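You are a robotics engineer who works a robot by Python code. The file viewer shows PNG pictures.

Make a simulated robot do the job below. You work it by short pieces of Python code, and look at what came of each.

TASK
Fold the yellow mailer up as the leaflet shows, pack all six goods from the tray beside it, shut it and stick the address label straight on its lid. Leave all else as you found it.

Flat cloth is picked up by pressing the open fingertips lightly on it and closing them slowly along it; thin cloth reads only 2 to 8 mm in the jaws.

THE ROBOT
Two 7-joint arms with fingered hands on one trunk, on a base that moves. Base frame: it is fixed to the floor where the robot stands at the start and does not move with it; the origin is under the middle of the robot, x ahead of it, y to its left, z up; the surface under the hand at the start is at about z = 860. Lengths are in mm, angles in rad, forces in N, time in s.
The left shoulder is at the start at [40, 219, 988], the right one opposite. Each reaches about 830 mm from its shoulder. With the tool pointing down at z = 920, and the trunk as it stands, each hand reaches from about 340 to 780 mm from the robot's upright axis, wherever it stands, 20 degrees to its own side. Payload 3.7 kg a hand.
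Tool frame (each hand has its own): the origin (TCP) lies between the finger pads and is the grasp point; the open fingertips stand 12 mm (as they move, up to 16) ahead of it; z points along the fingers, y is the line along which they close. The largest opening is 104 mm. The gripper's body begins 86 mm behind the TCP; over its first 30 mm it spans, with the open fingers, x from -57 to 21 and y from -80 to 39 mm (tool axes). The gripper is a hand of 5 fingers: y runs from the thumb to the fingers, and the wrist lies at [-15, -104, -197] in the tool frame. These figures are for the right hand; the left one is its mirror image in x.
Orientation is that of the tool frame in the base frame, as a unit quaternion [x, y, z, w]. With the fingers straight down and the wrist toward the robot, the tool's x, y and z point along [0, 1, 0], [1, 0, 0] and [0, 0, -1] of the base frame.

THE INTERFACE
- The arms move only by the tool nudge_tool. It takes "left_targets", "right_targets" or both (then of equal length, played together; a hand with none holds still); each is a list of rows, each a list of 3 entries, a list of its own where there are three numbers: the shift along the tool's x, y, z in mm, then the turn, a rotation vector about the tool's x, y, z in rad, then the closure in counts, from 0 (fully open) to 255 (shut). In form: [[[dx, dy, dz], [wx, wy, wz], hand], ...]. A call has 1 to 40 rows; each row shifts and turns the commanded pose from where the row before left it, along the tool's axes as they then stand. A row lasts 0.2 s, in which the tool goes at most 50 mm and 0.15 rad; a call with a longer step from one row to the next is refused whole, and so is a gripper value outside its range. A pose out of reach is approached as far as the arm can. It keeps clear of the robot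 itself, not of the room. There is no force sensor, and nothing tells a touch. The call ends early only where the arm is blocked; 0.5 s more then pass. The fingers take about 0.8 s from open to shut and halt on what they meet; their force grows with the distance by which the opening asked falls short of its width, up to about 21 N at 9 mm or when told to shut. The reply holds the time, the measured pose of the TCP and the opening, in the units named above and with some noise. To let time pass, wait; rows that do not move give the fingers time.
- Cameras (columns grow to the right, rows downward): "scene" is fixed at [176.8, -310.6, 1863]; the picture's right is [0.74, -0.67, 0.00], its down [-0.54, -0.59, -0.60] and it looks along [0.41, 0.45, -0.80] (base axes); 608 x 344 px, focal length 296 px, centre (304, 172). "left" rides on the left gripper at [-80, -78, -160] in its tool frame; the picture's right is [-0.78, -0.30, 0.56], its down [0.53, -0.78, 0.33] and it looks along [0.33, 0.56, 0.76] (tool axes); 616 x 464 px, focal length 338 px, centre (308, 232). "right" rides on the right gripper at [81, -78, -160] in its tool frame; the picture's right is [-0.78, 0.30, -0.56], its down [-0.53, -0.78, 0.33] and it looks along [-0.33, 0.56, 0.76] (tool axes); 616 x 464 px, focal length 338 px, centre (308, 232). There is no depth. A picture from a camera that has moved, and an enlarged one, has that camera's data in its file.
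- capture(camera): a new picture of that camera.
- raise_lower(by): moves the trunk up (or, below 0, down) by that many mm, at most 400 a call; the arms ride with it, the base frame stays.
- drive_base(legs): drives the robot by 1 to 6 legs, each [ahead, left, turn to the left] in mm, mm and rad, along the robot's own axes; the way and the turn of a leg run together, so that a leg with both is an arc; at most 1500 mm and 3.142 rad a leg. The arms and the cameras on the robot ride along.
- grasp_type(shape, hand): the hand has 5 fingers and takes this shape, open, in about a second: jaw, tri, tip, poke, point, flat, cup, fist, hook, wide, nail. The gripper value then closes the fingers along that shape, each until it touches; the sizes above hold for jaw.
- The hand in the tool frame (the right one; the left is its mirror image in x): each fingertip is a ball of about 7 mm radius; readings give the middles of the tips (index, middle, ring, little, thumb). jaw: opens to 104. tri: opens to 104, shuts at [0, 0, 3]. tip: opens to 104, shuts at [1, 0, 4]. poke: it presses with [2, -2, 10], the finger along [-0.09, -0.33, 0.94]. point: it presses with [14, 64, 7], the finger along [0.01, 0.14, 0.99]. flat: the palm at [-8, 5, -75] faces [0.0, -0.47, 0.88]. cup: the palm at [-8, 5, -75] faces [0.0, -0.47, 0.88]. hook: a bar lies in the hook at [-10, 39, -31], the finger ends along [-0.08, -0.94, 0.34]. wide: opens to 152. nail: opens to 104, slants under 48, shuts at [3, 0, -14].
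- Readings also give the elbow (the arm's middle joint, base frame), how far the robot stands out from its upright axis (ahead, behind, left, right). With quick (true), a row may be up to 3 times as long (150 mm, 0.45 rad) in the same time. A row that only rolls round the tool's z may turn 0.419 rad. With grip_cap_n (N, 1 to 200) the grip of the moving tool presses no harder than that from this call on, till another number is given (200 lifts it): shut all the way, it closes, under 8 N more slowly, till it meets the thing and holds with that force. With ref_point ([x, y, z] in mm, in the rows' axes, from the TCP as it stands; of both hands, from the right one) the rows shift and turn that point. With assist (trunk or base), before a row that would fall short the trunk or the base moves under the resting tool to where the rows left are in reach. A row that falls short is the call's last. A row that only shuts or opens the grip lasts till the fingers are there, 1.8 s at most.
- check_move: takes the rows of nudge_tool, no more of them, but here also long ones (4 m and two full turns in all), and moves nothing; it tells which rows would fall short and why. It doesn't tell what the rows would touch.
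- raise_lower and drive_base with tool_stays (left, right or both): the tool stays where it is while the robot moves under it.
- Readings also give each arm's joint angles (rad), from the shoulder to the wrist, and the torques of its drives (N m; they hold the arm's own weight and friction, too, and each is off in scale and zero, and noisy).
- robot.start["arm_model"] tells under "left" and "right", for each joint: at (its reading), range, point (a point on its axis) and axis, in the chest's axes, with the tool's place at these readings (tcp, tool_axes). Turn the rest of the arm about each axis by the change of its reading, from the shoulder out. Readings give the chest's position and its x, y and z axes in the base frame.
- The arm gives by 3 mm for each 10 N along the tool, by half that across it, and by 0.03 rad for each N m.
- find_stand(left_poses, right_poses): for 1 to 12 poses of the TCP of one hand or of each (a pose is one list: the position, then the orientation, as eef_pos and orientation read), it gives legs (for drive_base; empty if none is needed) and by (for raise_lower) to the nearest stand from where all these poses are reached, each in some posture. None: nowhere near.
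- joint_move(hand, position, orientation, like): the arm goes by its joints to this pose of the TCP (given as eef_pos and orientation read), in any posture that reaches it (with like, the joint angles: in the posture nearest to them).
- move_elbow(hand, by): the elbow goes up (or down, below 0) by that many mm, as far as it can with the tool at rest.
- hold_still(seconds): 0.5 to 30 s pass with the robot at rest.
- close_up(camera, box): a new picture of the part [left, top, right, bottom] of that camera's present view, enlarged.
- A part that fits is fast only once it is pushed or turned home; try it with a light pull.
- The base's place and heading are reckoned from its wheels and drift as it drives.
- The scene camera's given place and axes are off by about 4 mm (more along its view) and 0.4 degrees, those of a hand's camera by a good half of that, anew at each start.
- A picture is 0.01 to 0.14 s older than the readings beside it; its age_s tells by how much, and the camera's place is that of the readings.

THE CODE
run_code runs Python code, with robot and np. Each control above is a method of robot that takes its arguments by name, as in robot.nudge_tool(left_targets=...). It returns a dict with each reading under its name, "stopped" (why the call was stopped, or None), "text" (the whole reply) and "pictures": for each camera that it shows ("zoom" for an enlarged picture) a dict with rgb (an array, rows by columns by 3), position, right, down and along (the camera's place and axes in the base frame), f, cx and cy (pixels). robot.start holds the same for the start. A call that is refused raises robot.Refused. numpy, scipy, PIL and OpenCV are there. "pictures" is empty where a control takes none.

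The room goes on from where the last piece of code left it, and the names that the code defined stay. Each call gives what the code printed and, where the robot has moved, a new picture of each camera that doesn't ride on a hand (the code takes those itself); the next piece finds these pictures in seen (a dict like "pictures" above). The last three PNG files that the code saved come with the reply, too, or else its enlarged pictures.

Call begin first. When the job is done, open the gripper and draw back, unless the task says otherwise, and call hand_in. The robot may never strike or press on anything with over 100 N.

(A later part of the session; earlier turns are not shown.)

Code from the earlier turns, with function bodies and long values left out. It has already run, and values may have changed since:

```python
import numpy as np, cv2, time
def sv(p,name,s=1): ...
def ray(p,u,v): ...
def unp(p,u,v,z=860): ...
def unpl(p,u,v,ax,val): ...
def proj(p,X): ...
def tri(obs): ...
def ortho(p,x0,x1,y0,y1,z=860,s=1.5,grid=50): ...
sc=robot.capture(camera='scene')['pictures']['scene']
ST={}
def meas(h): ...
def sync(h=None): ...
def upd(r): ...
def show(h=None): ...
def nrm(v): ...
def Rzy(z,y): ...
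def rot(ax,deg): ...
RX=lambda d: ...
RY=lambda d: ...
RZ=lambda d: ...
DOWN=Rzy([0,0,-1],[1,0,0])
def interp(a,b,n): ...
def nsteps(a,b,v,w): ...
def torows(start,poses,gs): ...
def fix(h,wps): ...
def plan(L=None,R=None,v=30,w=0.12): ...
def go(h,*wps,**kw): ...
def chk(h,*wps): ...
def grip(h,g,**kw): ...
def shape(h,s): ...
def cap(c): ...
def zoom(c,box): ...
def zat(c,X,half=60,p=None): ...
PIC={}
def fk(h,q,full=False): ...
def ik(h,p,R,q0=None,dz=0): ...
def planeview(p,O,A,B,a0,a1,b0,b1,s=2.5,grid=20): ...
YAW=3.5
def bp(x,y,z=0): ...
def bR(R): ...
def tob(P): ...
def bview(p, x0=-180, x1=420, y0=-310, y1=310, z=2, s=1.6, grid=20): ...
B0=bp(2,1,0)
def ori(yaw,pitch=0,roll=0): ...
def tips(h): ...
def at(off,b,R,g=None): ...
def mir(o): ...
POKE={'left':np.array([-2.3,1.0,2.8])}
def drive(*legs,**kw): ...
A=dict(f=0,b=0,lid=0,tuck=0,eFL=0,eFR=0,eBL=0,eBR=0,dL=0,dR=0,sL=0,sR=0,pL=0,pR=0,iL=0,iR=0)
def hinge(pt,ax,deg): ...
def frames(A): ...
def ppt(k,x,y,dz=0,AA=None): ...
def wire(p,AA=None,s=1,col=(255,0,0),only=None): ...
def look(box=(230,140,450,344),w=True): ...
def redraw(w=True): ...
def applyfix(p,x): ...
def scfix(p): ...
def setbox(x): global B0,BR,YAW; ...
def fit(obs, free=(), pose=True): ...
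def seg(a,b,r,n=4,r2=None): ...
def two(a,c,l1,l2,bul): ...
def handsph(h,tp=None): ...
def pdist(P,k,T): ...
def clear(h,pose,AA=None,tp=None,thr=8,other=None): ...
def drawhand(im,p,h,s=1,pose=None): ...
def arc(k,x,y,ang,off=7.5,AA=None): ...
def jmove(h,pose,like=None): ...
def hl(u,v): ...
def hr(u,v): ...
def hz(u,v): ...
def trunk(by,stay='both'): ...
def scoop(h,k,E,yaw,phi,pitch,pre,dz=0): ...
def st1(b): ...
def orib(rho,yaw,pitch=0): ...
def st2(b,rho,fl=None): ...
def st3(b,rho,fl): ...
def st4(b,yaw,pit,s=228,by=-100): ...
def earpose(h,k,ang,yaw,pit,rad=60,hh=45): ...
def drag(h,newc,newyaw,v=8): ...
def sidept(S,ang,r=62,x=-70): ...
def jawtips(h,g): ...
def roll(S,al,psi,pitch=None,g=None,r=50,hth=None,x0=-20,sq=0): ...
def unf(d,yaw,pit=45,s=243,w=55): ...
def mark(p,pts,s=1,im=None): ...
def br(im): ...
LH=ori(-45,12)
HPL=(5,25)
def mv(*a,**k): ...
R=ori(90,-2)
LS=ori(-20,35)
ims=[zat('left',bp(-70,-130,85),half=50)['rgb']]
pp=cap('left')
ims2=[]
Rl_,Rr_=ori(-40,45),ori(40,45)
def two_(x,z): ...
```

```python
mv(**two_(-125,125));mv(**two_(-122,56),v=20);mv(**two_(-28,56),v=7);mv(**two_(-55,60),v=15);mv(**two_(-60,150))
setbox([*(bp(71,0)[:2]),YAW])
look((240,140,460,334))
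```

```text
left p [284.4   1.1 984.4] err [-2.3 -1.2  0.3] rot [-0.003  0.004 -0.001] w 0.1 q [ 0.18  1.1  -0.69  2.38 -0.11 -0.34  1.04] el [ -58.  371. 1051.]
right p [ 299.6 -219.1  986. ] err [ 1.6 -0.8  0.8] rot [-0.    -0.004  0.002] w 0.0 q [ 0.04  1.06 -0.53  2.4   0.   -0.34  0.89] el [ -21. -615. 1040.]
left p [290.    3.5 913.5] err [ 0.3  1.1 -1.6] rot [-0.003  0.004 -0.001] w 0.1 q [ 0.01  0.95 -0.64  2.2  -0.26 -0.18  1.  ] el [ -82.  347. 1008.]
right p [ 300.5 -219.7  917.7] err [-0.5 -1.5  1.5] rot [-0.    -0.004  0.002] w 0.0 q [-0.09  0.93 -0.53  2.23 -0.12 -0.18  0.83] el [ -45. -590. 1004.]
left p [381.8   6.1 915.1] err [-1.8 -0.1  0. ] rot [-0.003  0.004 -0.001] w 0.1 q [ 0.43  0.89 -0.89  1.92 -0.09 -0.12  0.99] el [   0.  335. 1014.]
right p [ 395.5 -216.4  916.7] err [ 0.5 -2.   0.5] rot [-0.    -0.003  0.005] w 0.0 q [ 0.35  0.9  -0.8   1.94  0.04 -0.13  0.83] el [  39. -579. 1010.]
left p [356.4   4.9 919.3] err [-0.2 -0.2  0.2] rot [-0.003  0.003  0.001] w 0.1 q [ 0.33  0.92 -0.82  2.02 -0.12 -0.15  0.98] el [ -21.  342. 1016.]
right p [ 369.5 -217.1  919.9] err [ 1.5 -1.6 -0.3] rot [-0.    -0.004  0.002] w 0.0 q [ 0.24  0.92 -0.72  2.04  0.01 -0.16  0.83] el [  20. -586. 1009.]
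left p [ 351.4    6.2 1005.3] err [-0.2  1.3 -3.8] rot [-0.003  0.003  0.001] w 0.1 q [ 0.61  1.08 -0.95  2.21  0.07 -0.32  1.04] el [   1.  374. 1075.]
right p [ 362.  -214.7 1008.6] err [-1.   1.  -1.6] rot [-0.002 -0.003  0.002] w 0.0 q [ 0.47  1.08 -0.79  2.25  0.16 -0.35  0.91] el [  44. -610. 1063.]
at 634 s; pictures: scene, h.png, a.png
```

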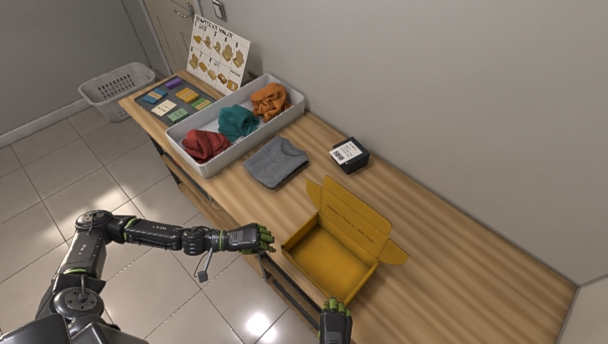

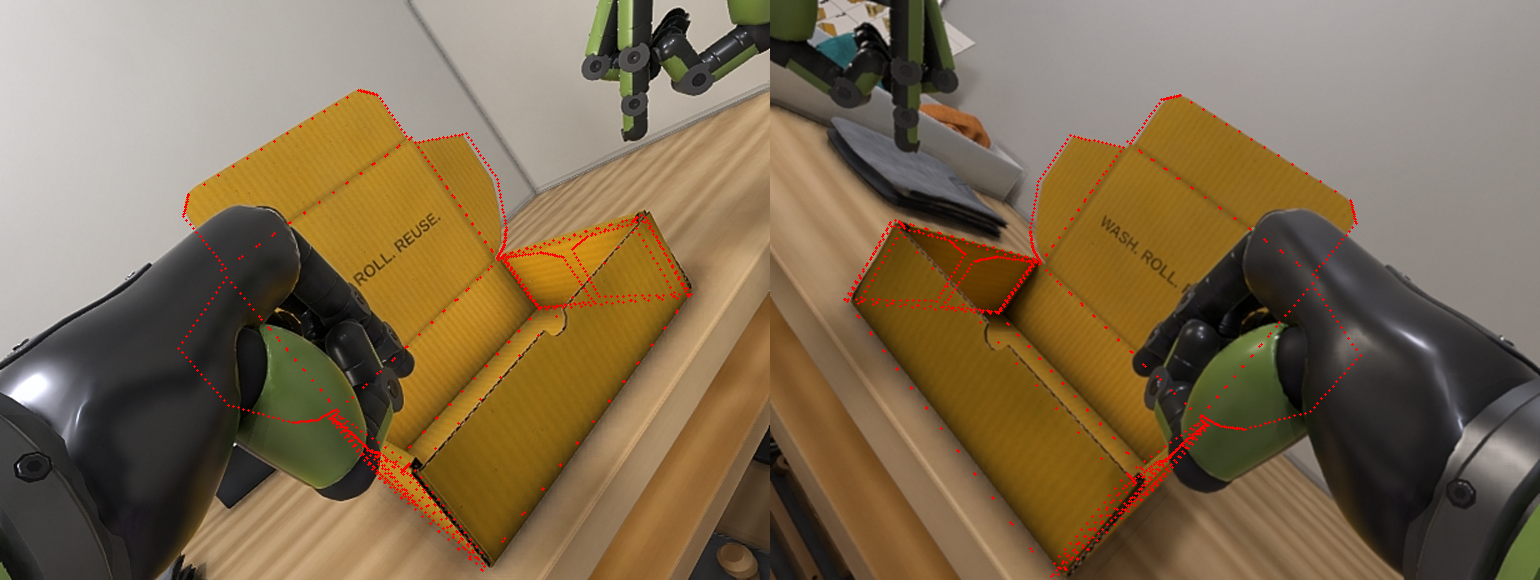

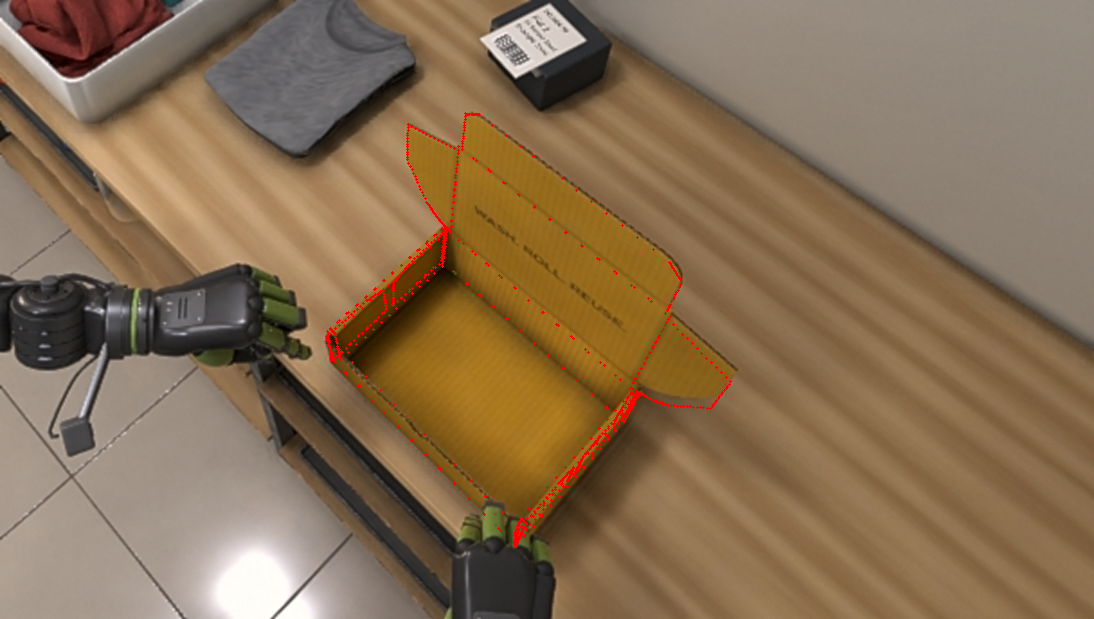

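```python
A['f']=88
LS2=ori(-15,22)
go('left',at(POKE['left'],(-10,128,130),LS2),at(POKE['left'],(-5,128,99),LS2),v=20)
w_=at(POKE['right'],(5,-45,35),ori(48,12));print(clear('right',w_))
go('right',at(POKE['right'],(-30,-60,140),ori(48,12)),at(POKE['right'],(5,-45,120),ori(48,12)),w_)
z1=zat('left',bp(-10,128,85),half=70);pp=cap('right')
t=tips('left')[0];print(t);pts=[bp(*t),bp(t[0],t[1],82)]
def tabs(c,s,xs=(-25,38),gain=2.0):
    pp=cap(c);o=[]
    for xx in xs:
        u,v=proj(pp,bp(xx,126*s,3));o.append(np.clip(zoom(c,[u-25,v-19,u+25,v+19])['rgb']*gain,0,255).astype(np.uint8))
    return o
T0=tabs('right',1)
sv(np.hstack([mark(z1,pts,1)]+T0),'b.png')
```

```text
left p [472.1  30.6 960.7] err [-2.6  0.4 -0.6] rot [-0.001  0.     0.002] w 0.1 q [ 1.01  0.73 -1.15  1.83  0.42 -0.95  0.92] el [ 117.  306. 1078.]

right p [ 499.1 -152.1  897.2] err [ 1.4 -2.3 -0.6] rot [-0.003 -0.     0.003] w 0.0 q [ 1.21  0.56 -1.41  1.38  1.3  -0.62 -0.03] el [ 209. -478. 1104.]
[-14.486 130.623  98.223]
at 641 s; pictures: scene, b.png
```

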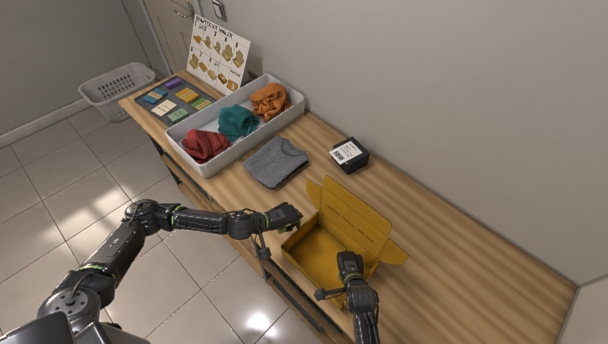

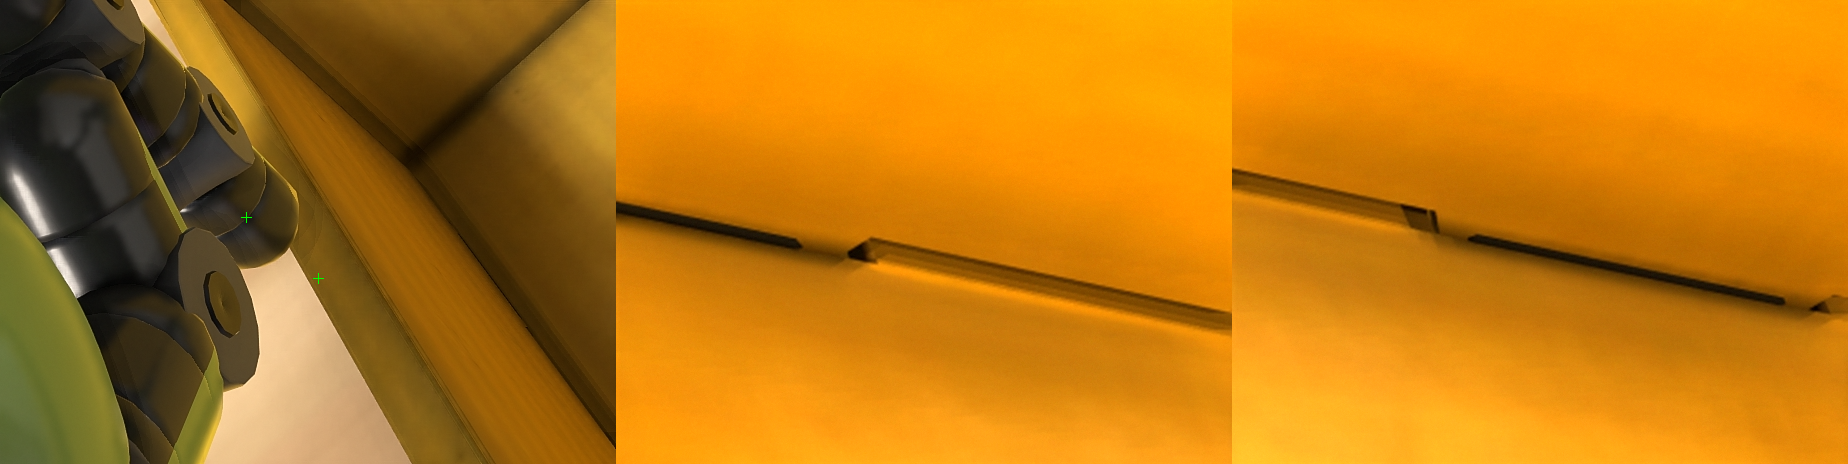

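```python
go('left',at(POKE['left'],(0,123.5,97),LS2),at(POKE['left'],(0,123.5,88),LS2),v=3)
t=tips('left')[0];z1=zat('left',bp(-10,128,85),half=70);pts=[bp(*t),bp(t[0],t[1],82)]
go('left',at(POKE['left'],(0,123.5,74),LS2),v=2);print(tips('left')[0]);T1=tabs('right',1)
go('left',at(POKE['left'],(0,123.5,100),LS2),v=3);robot.hold_still(seconds=3);T2=tabs('right',1)
sv(np.vstack([np.hstack([mark(z1,pts,1)]+T1),np.hstack([zat('left',bp(-10,128,85),half=70)['rgb']]+T2)]),'b.png')
```

```text
left p [478.5  26.6 951.5] err [-1.4  0.7  1.2] rot [-0.005 -0.004 -0.001] w 0.1 q [ 1.02  0.71 -1.18  1.8   0.4  -0.92  0.94] el [ 120.  302. 1073.]
left p [479.9  24.6 948.8] err [-0.  -1.3 12.5] rot [-0.008 -0.022 -0.001] w 0.1 q [ 1.    0.71 -1.18  1.79  0.37 -0.9   0.95] el [ 120.  298. 1073.]
[ -5.799 123.346  86.461]
left p [478.2  25.9 961. ] err [-1.7  0.  -1.3] rot [-0.003  0.001  0.001] w 0.1 q [ 1.03  0.71 -1.17  1.81  0.43 -0.95  0.92] el [ 123.  299. 1079.]
at 649 s; pictures: scene, b.png
```

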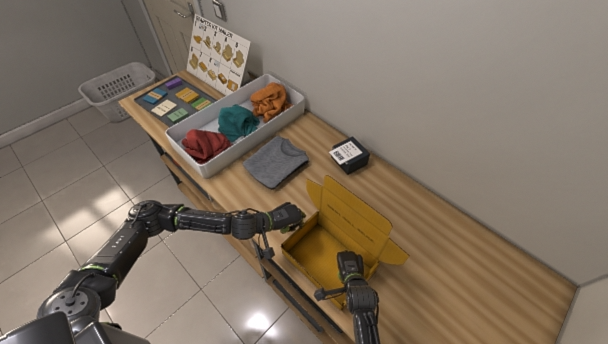

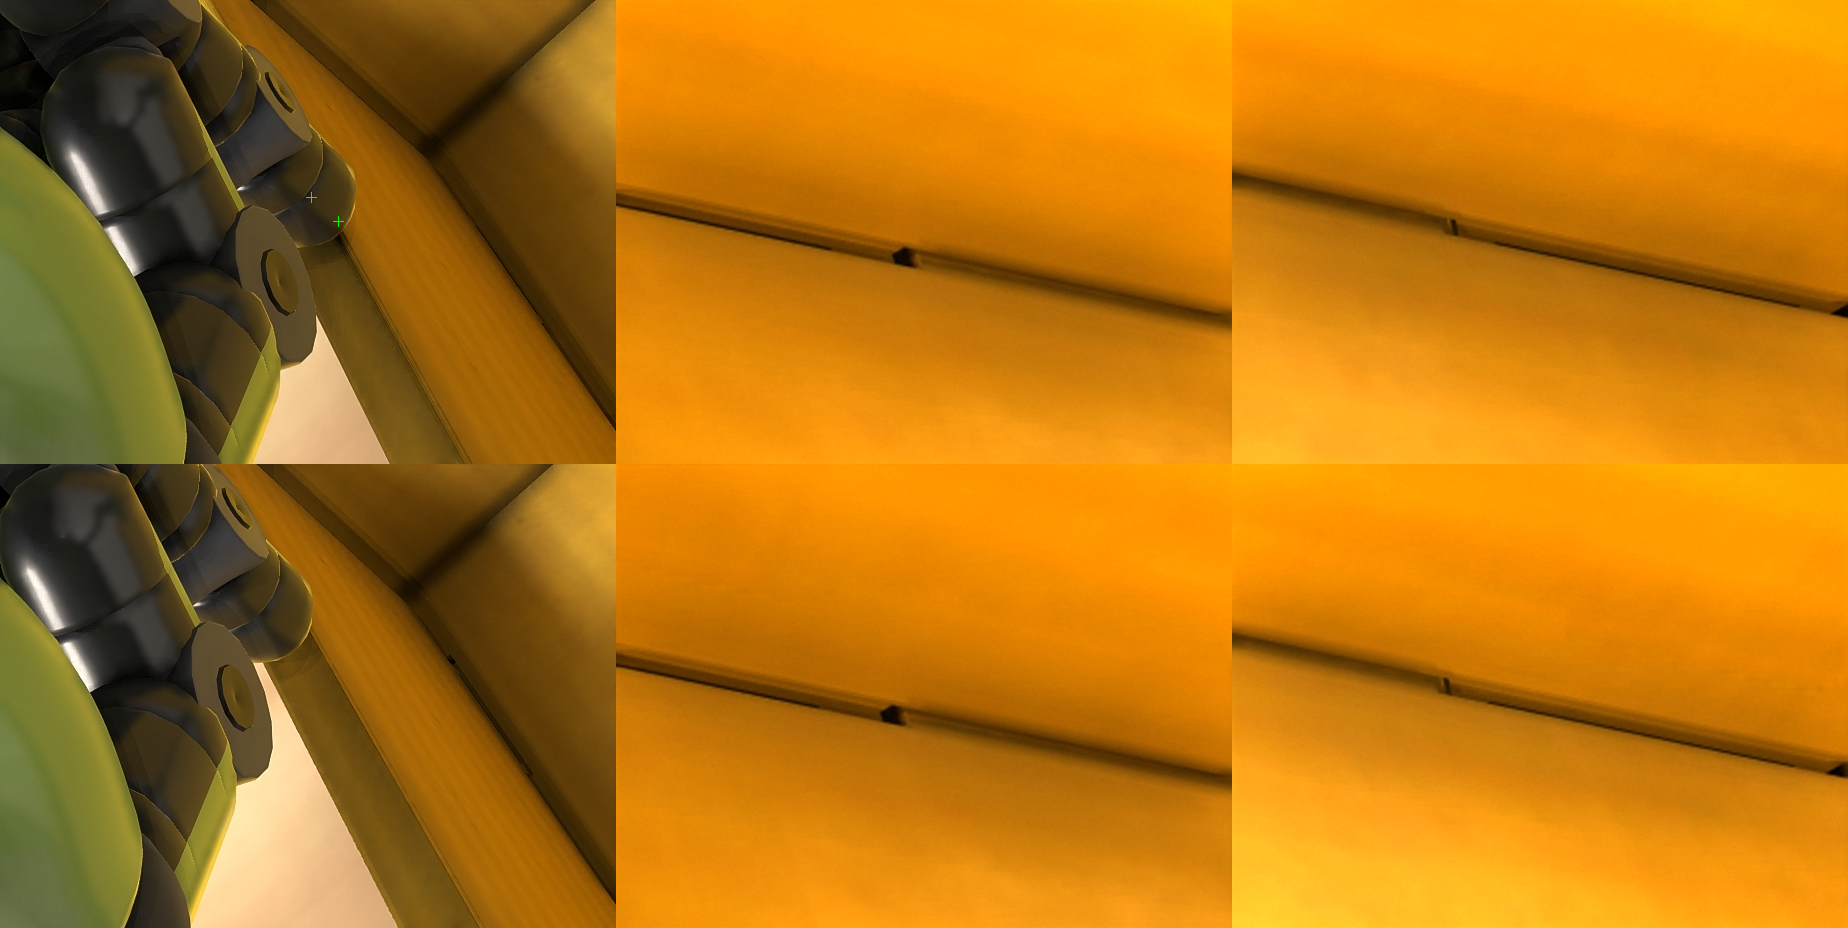

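```python
RS2=ori(15,22);LHv=ori(-48,12)
go('right',at(POKE['right'],(5,-45,130),ori(48,12)),at(POKE['right'],(-10,-128,130),RS2),v=25)
go('left',at(POKE['left'],(-5,124,125),LS2),at(POKE['left'],(5,45,125),LHv),at(POKE['left'],(5,45,35),LHv),v=25)
go('right',at(POKE['right'],(-3,-128,97),RS2),v=10)
t=tips('right')[0];print(t);z1=zat('right',bp(-10,-128,85),half=70);pts=[bp(*t),bp(t[0],t[1],82)]
sv(np.hstack([mark(z1,pts,1)]+tabs('left',-1,gain=1.3)),'b.png')
```

```text
right p [ 482.7 -235.2  992.1] err [-0.9 -3.1 -0. ] rot [-0.001 -0.001 -0.005] w 0.0 q [ 1.18  0.82 -1.28  1.9   0.49 -0.98  1.03] el [ 168. -548. 1119.]
left p [490.9 -49.9 897.3] err [-0.5 -0.5 -1.3] rot [-0.003  0.002  0.001] w 0.1 q [ 1.15  0.51 -1.32  1.35  1.28 -0.67 -0.09] el [ 172.  248. 1089.]
right p [ 490.3 -234.   959.1] err [-0.3 -2.2 -0. ] rot [-0.    -0.002 -0.003] w 0.0 q [ 1.11  0.8  -1.28  1.84  0.41 -0.91  1.04] el [ 167. -543. 1101.]
[  -6.548 -131.839   96.876]
at 656 s; pictures: scene, b.png
```

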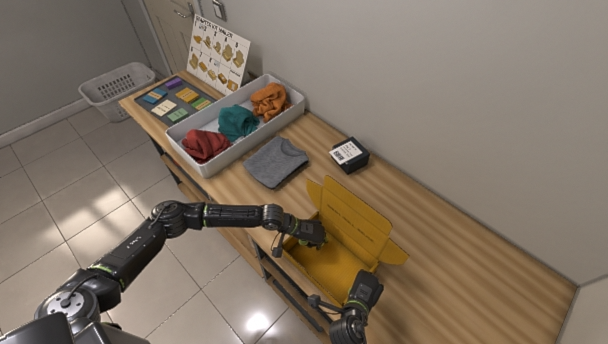

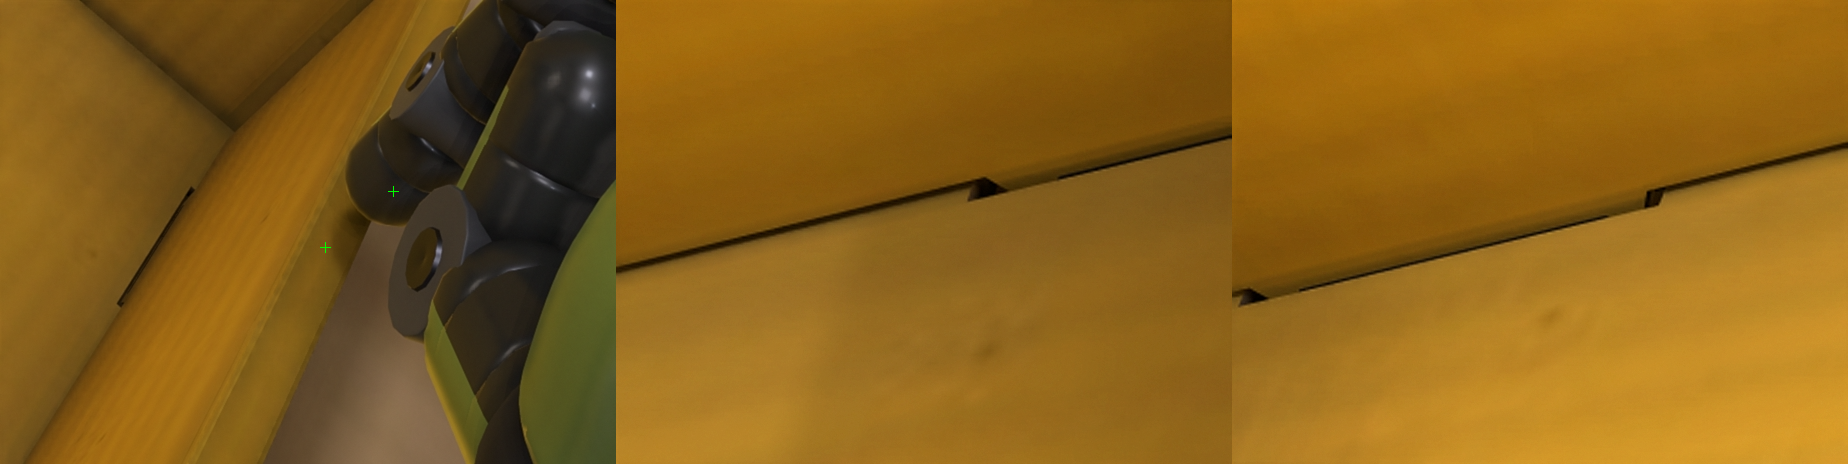

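```python
go('right',at(POKE['right'],(-3,-126.5,88),RS2),at(POKE['right'],(-3,-126.5,76),RS2),v=2);print(tips('right')[0])
go('right',at(POKE['right'],(-3,-126.5,100),RS2),v=3);T2=tabs('left',-1,gain=1.3)
sv(np.hstack(T2),'b.png')
go('left',at(POKE['left'],(5,45,130),LHv),v=25)
mv(L=[(bp(-110,170,260),ori(-20,10))],R=[(bp(-110,-170,260),ori(20,10))])
shape('left','jaw');shape('right','jaw')
BOX0=(B0.copy(),YAW);print(BOX0,ST['robot x, y, heading'],ST['stands out'])
z=scfix(zoom('scene',[115,60,235,135]));sv(ortho(z,280,720,850,1300,z=865,s=2),'a.png')
```

```text
right p [ 490.5 -230.9  948.3] err [-0.  -0.6 10.2] rot [ 0.009 -0.016 -0.   ] w 0.0 q [ 1.07  0.78 -1.28  1.82  0.36 -0.88  1.06] el [ 163. -540. 1095.]
[  -7.268 -127.873   84.447]
right p [ 490.6 -232.3  962.4] err [ 0.1 -2.   0.3] rot [ 0.    -0.002 -0.004] w 0.0 q [ 1.13  0.8  -1.3   1.84  0.42 -0.92  1.05] el [ 170. -540. 1104.]
left p [488.5 -49.9 993.4] err [-2.9 -0.5 -0.2] rot [-0.003  0.002  0.001] w 0.1 q [ 1.31  0.55 -1.28  1.45  1.33 -0.83  0.  ] el [ 178.  258. 1135.]
left p [ 373.7   66.7 1119.7] err [-1.6  2.2 -0.3] rot [-0.    -0.002 -0.002] w 0.1 q [ 1.53  0.96 -1.18  2.08  1.17 -1.29  0.75] el [  97.  354. 1202.]
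right p [ 386.7 -276.  1121.8] err [-2.4 -0.8  1.8] rot [ 0.001  0.002 -0.008] w 0.0 q [ 1.54  1.01 -1.17  2.11  1.18 -1.3   0.78] el [ 140. -593. 1200.]
(array([ 492.081, -100.879,  860.   ]), np.float64(2.3297465658645926)) [-114.1, -125.4, 0.059] [571.0, 317.0, 540.0, 550.0]
at 666 s; pictures: scene, b.png, a.png
```

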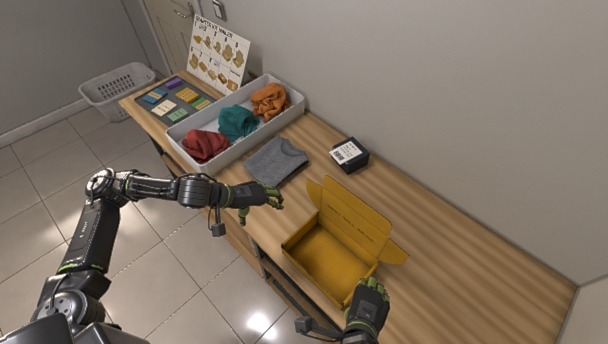

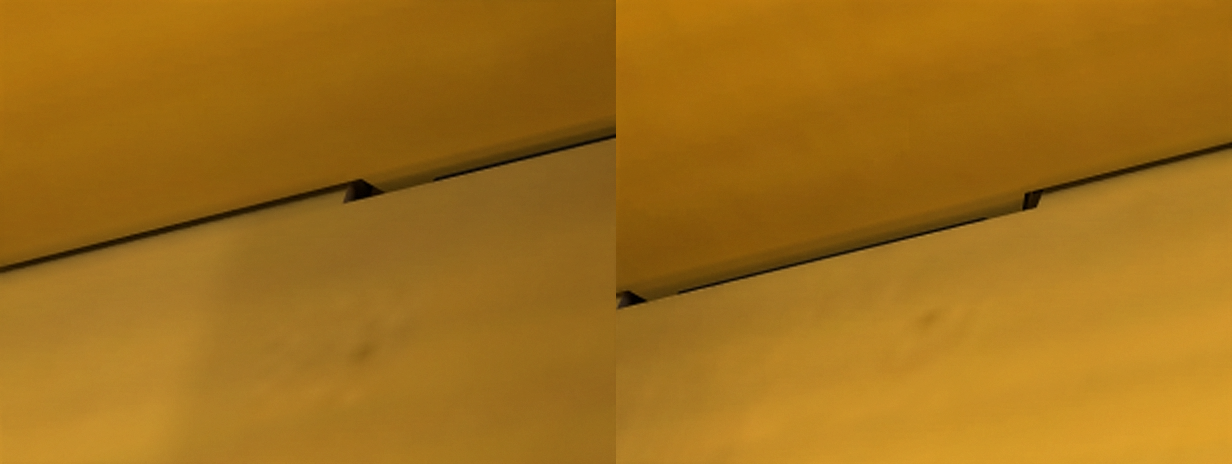

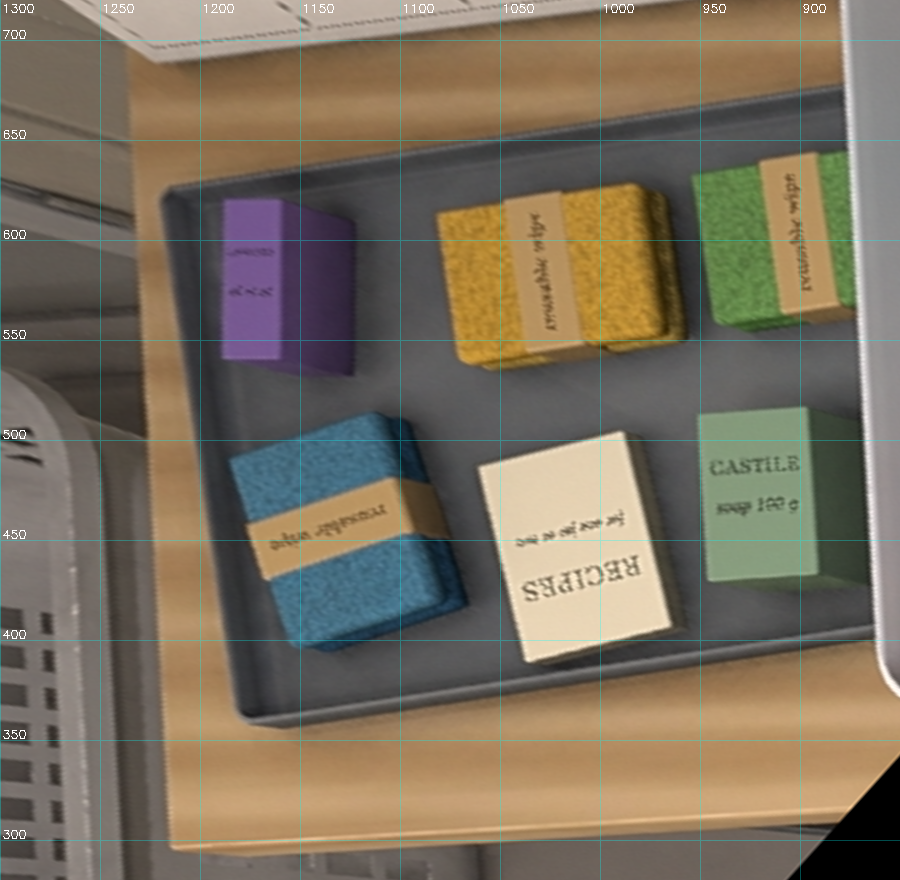

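```python
print('floor basket',unp(sc,82,92,250),unp(sc,105,118,0),unp(sc,150,80,250))
drive([0,1130,0],[90,0,0])
mv(L=[([430,1230,1090],RZ(-10)@RY(10)@DOWN)],R=[([450,850,1090],RZ(20)@RY(10)@DOWN)])
PIC['l']=cap('left');PIC['r']=cap('right')
sv(np.hstack([PIC['l']['rgb'],PIC['r']['rgb']]),'h.png',1.25)
sv(np.hstack([ortho(PIC['l'],330,700,800,1250,z=865,s=1.9),ortho(PIC['r'],330,700,800,1250,z=865,s=1.9)]),'b.png')
```

```text
floor basket [ 173.054 2508.355  250.   ] [ 200.295 2413.065    0.   ] [ 678.228 2275.478  250.   ]
base [-84.6, 984.6, 0.056]
left p [ 429.9 1228.6 1089.3] err [-0.1 -1.4 -0.7] rot [-0.004 -0.004 -0.   ] w 96.3 q [ 1.57  0.84 -1.24  1.68  1.34 -1.5   0.58] el [ 154. 1440. 1206.]
right p [ 450.9  850.7 1088.1] err [ 0.9  0.7 -1.9] rot [-0.005 -0.001  0.004] w 101.4 q [ 1.58  0.72 -1.26  1.67  1.32 -1.51  0.63] el [ 227.  585. 1208.]
at 678 s; pictures: scene, h.png, b.png
```

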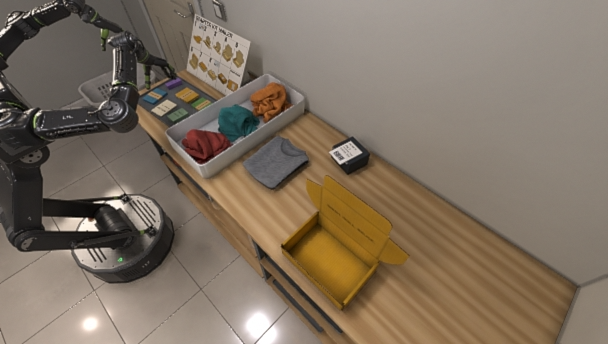

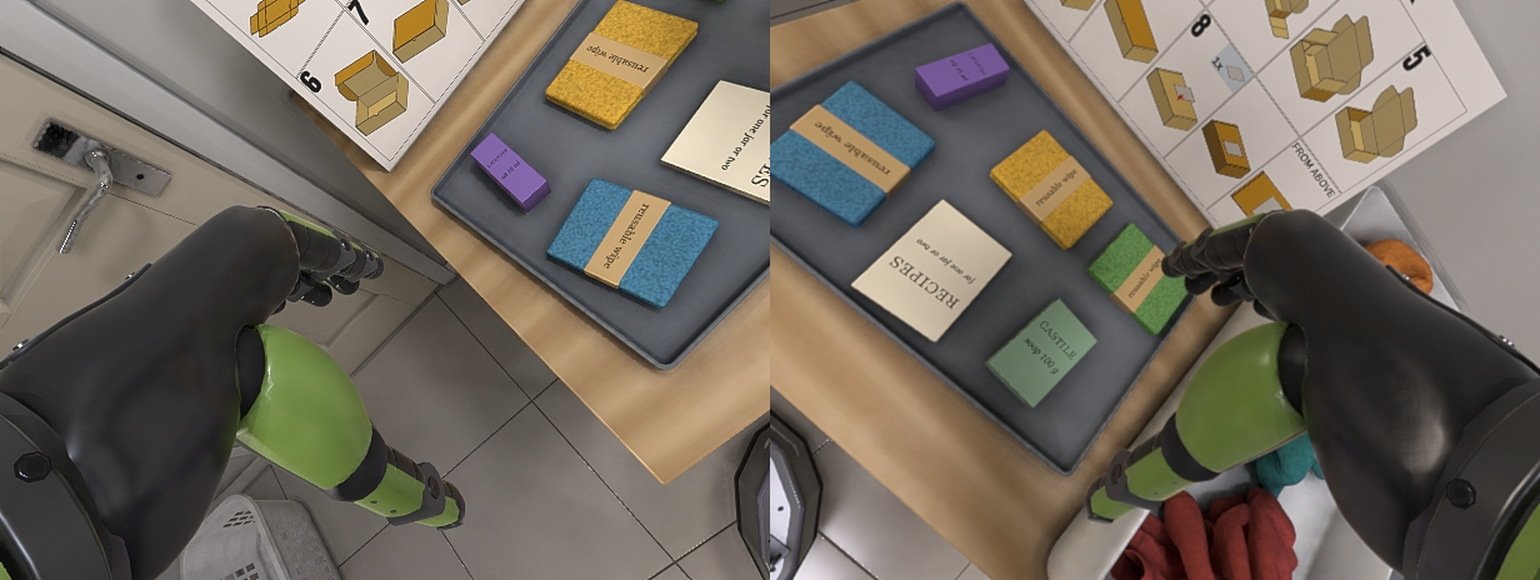

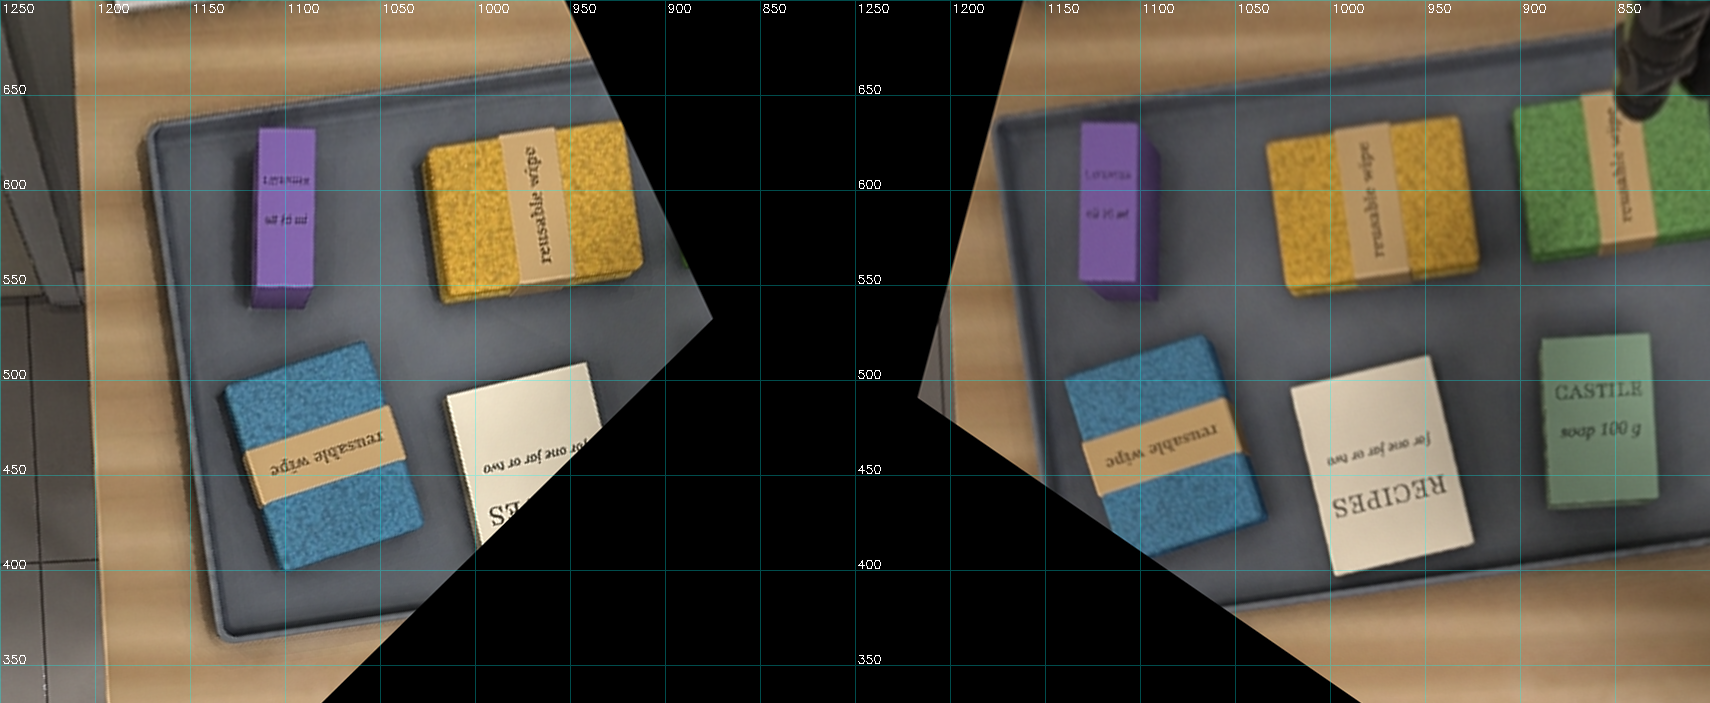

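```python
L_,R_=PIC['l'],PIC['r']
def fromortho(p,c,r,off=0): return tuple(proj(p,[700-r/1.9,1250-(c-off)/1.9,865]))
for nm,a,b in [('purple',(259,128),(1082,123)),('purple',(313,286),(1137,281)),('yellow',(426,149),(1267,143)),('blue',(362,342),(1205,335)),('blue',(226,387),(1065,378)),('book',(446,395),(1291,388)),('book',(586,363),(1429,356)),('tray',(150,125),(996,121))]:
    X,e=tri([(L_,*fromortho(L_,*a)),(R_,*fromortho(R_,*b,off=855))]);print(nm,X.round(1),e)
go('right',([500,830,1080],RZ(-35)@RY(-25)@DOWN))
p=cap('right');sv(p,'a.png',2)
```

```text
purple [ 617.9 1116.5  889.2] [1.1, 1.1]
purple [ 540.1 1089.7  888.7] [1.3, 1.3]
yellow [ 616.1 1029.4  876.1] [1.2, 1.1]
blue [ 518.3 1061.8  874.3] [1.7, 1.7]
blue [ 494.8 1132.   877.1] [2.2, 2.4]
book [ 491.5 1018.1  873. ] [1.9, 1.7]
book [507.3 946.8 874.9] [1.9, 1.6]
tray [ 630.9 1170.9  871.6] [0.7, 0.8]
right p [ 500.   830.1 1079.2] err [ 0.   0.1 -0.8] rot [-0.001  0.001  0.005] w 101.4 q [ 1.56  0.53 -1.51  1.82  0.51 -1.93  1.7 ] el [ 256.  638. 1198.]
at 683 s; pictures: scene, a.png
```

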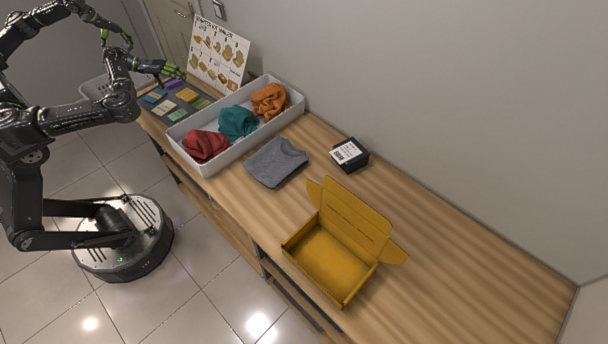

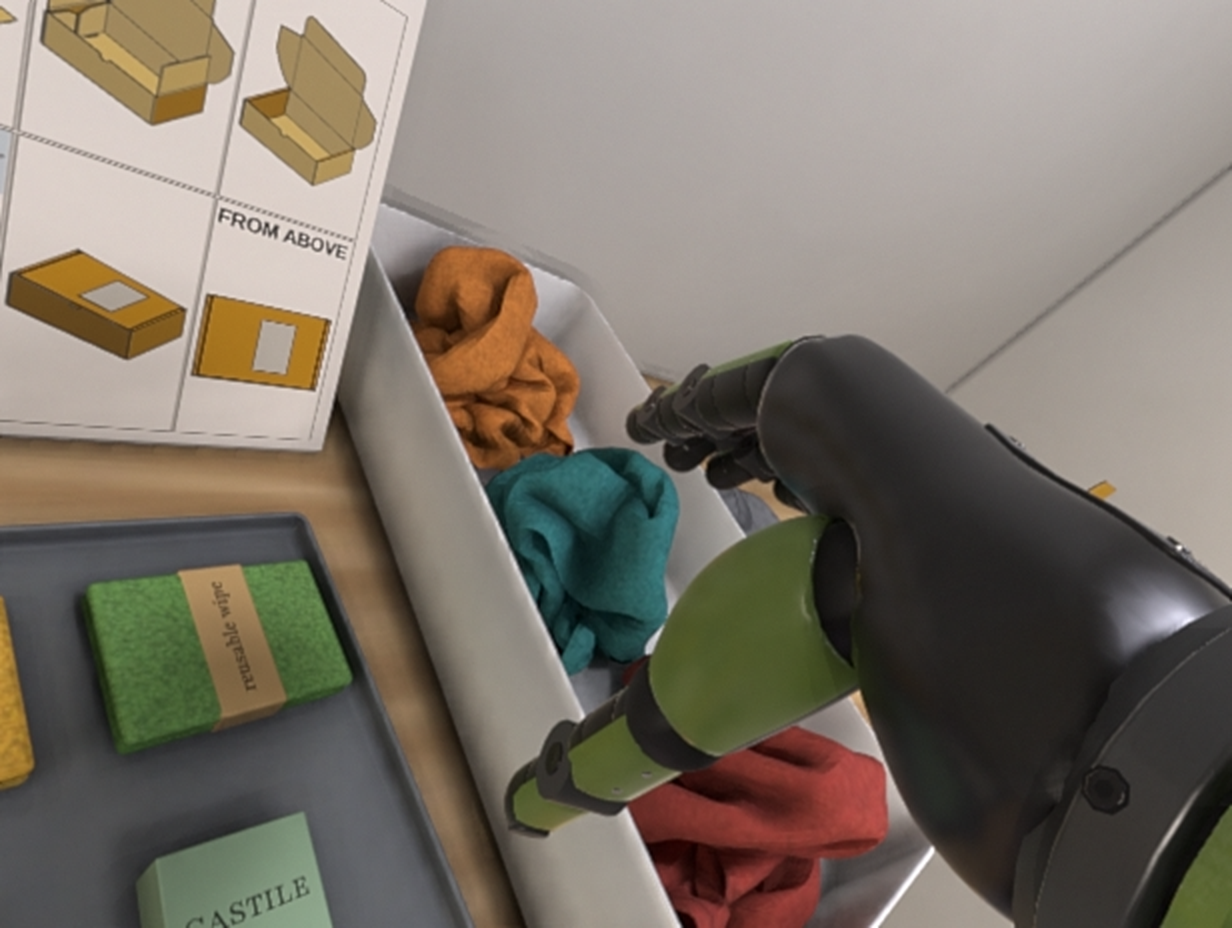

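```python
z=zoom('right',[85,135,175,203]);sv(z,'a.png',2)
z2=zoom('right',[0,110,100,190]);sv(z2,'b.png',1.5)
pG=p
```

```text
at 686 s; pictures: a.png, b.png
```

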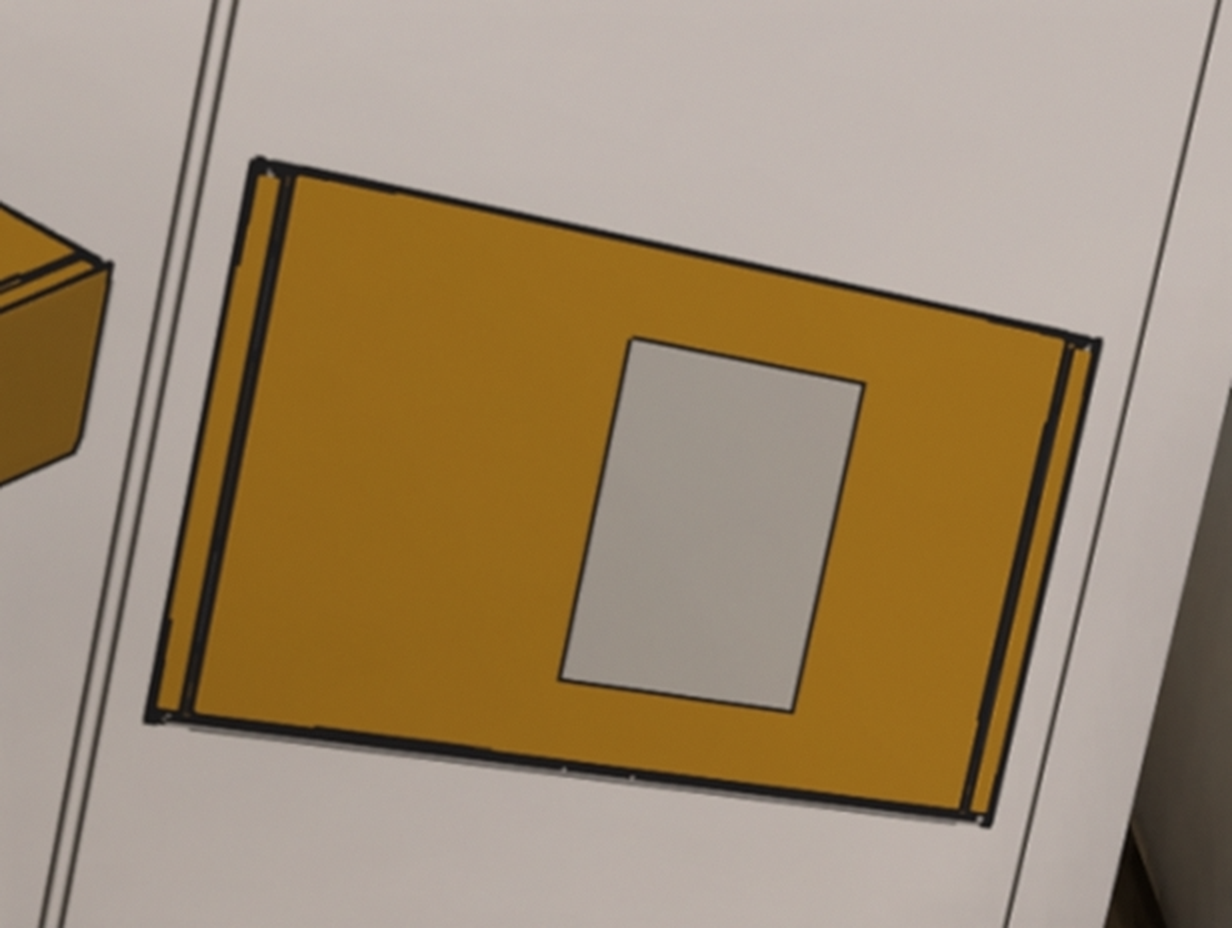

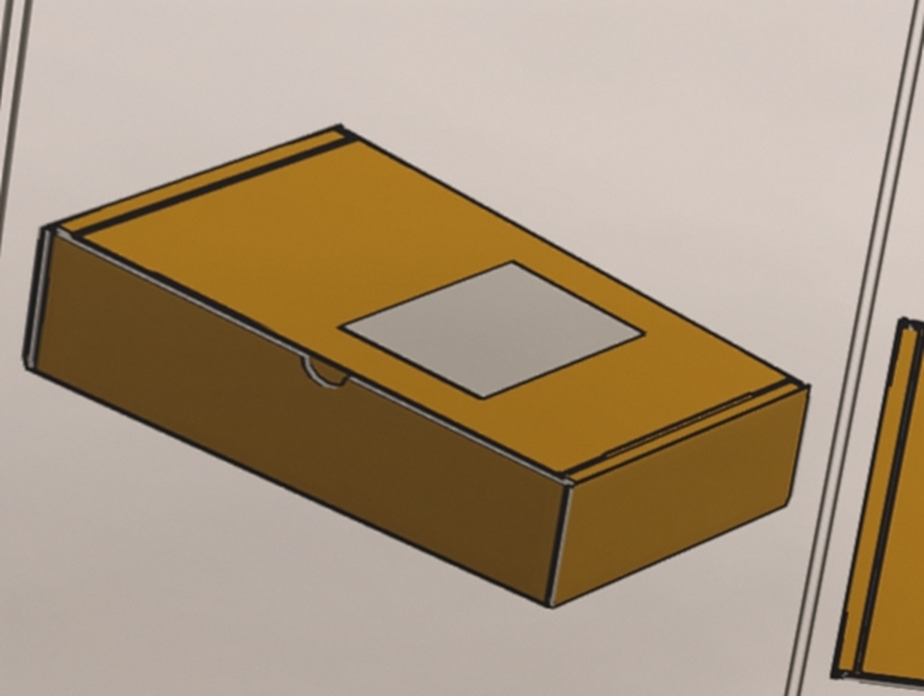

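```python
show()
pl=cap('left'); pr=cap('right'); ps=cap('scene')
sv(pl,'l.png',1.6); sv(pr,'r.png',1.6); sv(ps,'s.png',2)
import inspect
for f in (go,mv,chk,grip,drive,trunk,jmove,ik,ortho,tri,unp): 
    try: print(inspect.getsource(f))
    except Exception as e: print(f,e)
```

```text
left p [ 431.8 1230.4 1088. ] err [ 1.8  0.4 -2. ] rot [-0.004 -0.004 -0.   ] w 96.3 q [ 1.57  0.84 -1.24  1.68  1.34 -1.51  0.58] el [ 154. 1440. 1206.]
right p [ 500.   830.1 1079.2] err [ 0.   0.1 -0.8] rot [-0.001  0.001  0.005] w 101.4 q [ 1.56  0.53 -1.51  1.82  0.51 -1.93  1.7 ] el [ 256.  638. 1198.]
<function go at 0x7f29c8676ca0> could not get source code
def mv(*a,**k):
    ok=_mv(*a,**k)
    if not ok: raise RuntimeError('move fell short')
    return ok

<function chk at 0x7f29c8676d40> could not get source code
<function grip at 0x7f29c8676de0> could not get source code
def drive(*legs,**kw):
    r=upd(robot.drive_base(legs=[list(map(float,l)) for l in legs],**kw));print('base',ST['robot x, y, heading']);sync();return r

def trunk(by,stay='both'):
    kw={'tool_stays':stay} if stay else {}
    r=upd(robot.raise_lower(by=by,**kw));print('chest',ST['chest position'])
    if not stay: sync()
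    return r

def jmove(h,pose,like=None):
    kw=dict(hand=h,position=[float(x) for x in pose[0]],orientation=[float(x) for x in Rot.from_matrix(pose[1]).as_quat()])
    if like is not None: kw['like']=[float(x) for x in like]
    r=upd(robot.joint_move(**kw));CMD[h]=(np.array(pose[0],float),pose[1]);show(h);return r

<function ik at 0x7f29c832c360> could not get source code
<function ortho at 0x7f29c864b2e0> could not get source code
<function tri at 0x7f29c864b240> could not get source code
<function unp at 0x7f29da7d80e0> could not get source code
at 688 s; pictures: l.png, r.png, s.png
```

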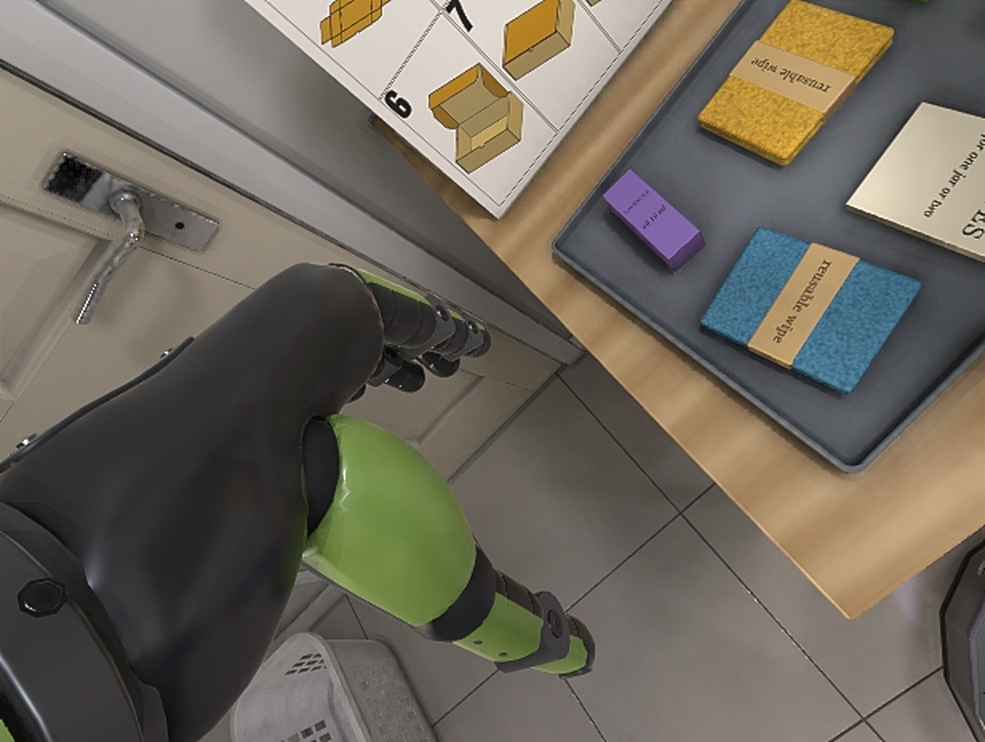

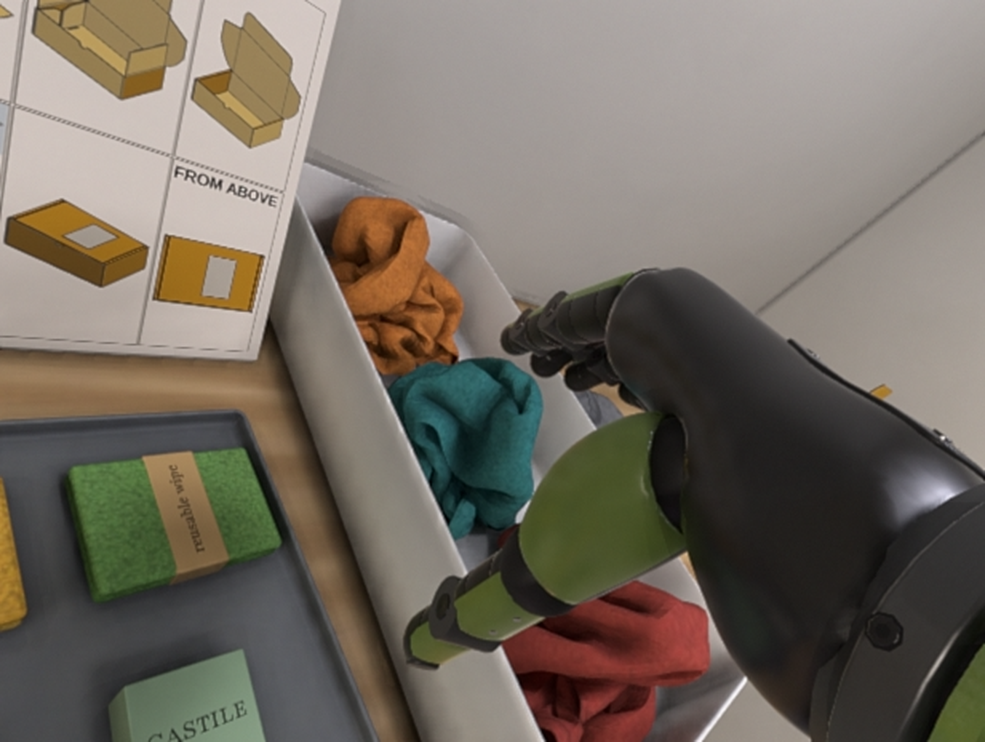

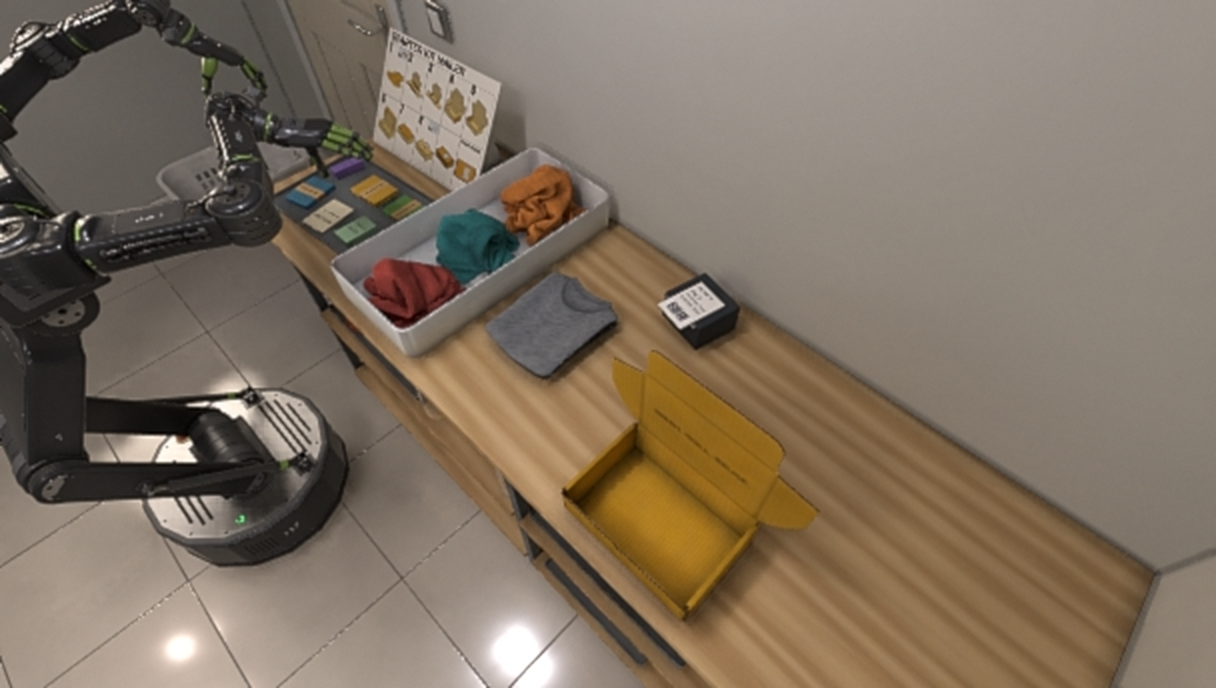

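```python
sv(ortho(pl,360,700,880,1200,z=876,s=2.5),'a.png')
sv(ortho(pr,400,720,700,1000,z=876,s=2.5),'b.png')
print(ST['left_fingertips'],ST['trunk travel left (down, up)'],ST['stands out'])
```

```text
[[-6.3, 57.1, 3.4], [11.1, 59.2, 3.7], [27.7, 60.0, 1.4], [43.3, 56.3, -18.9], [0.5, -59.1, 0.3]] [-437.0, 35.0] [637.0, 317.0, 517.0, 424.0]
at 688 s; pictures: a.png, b.png
```

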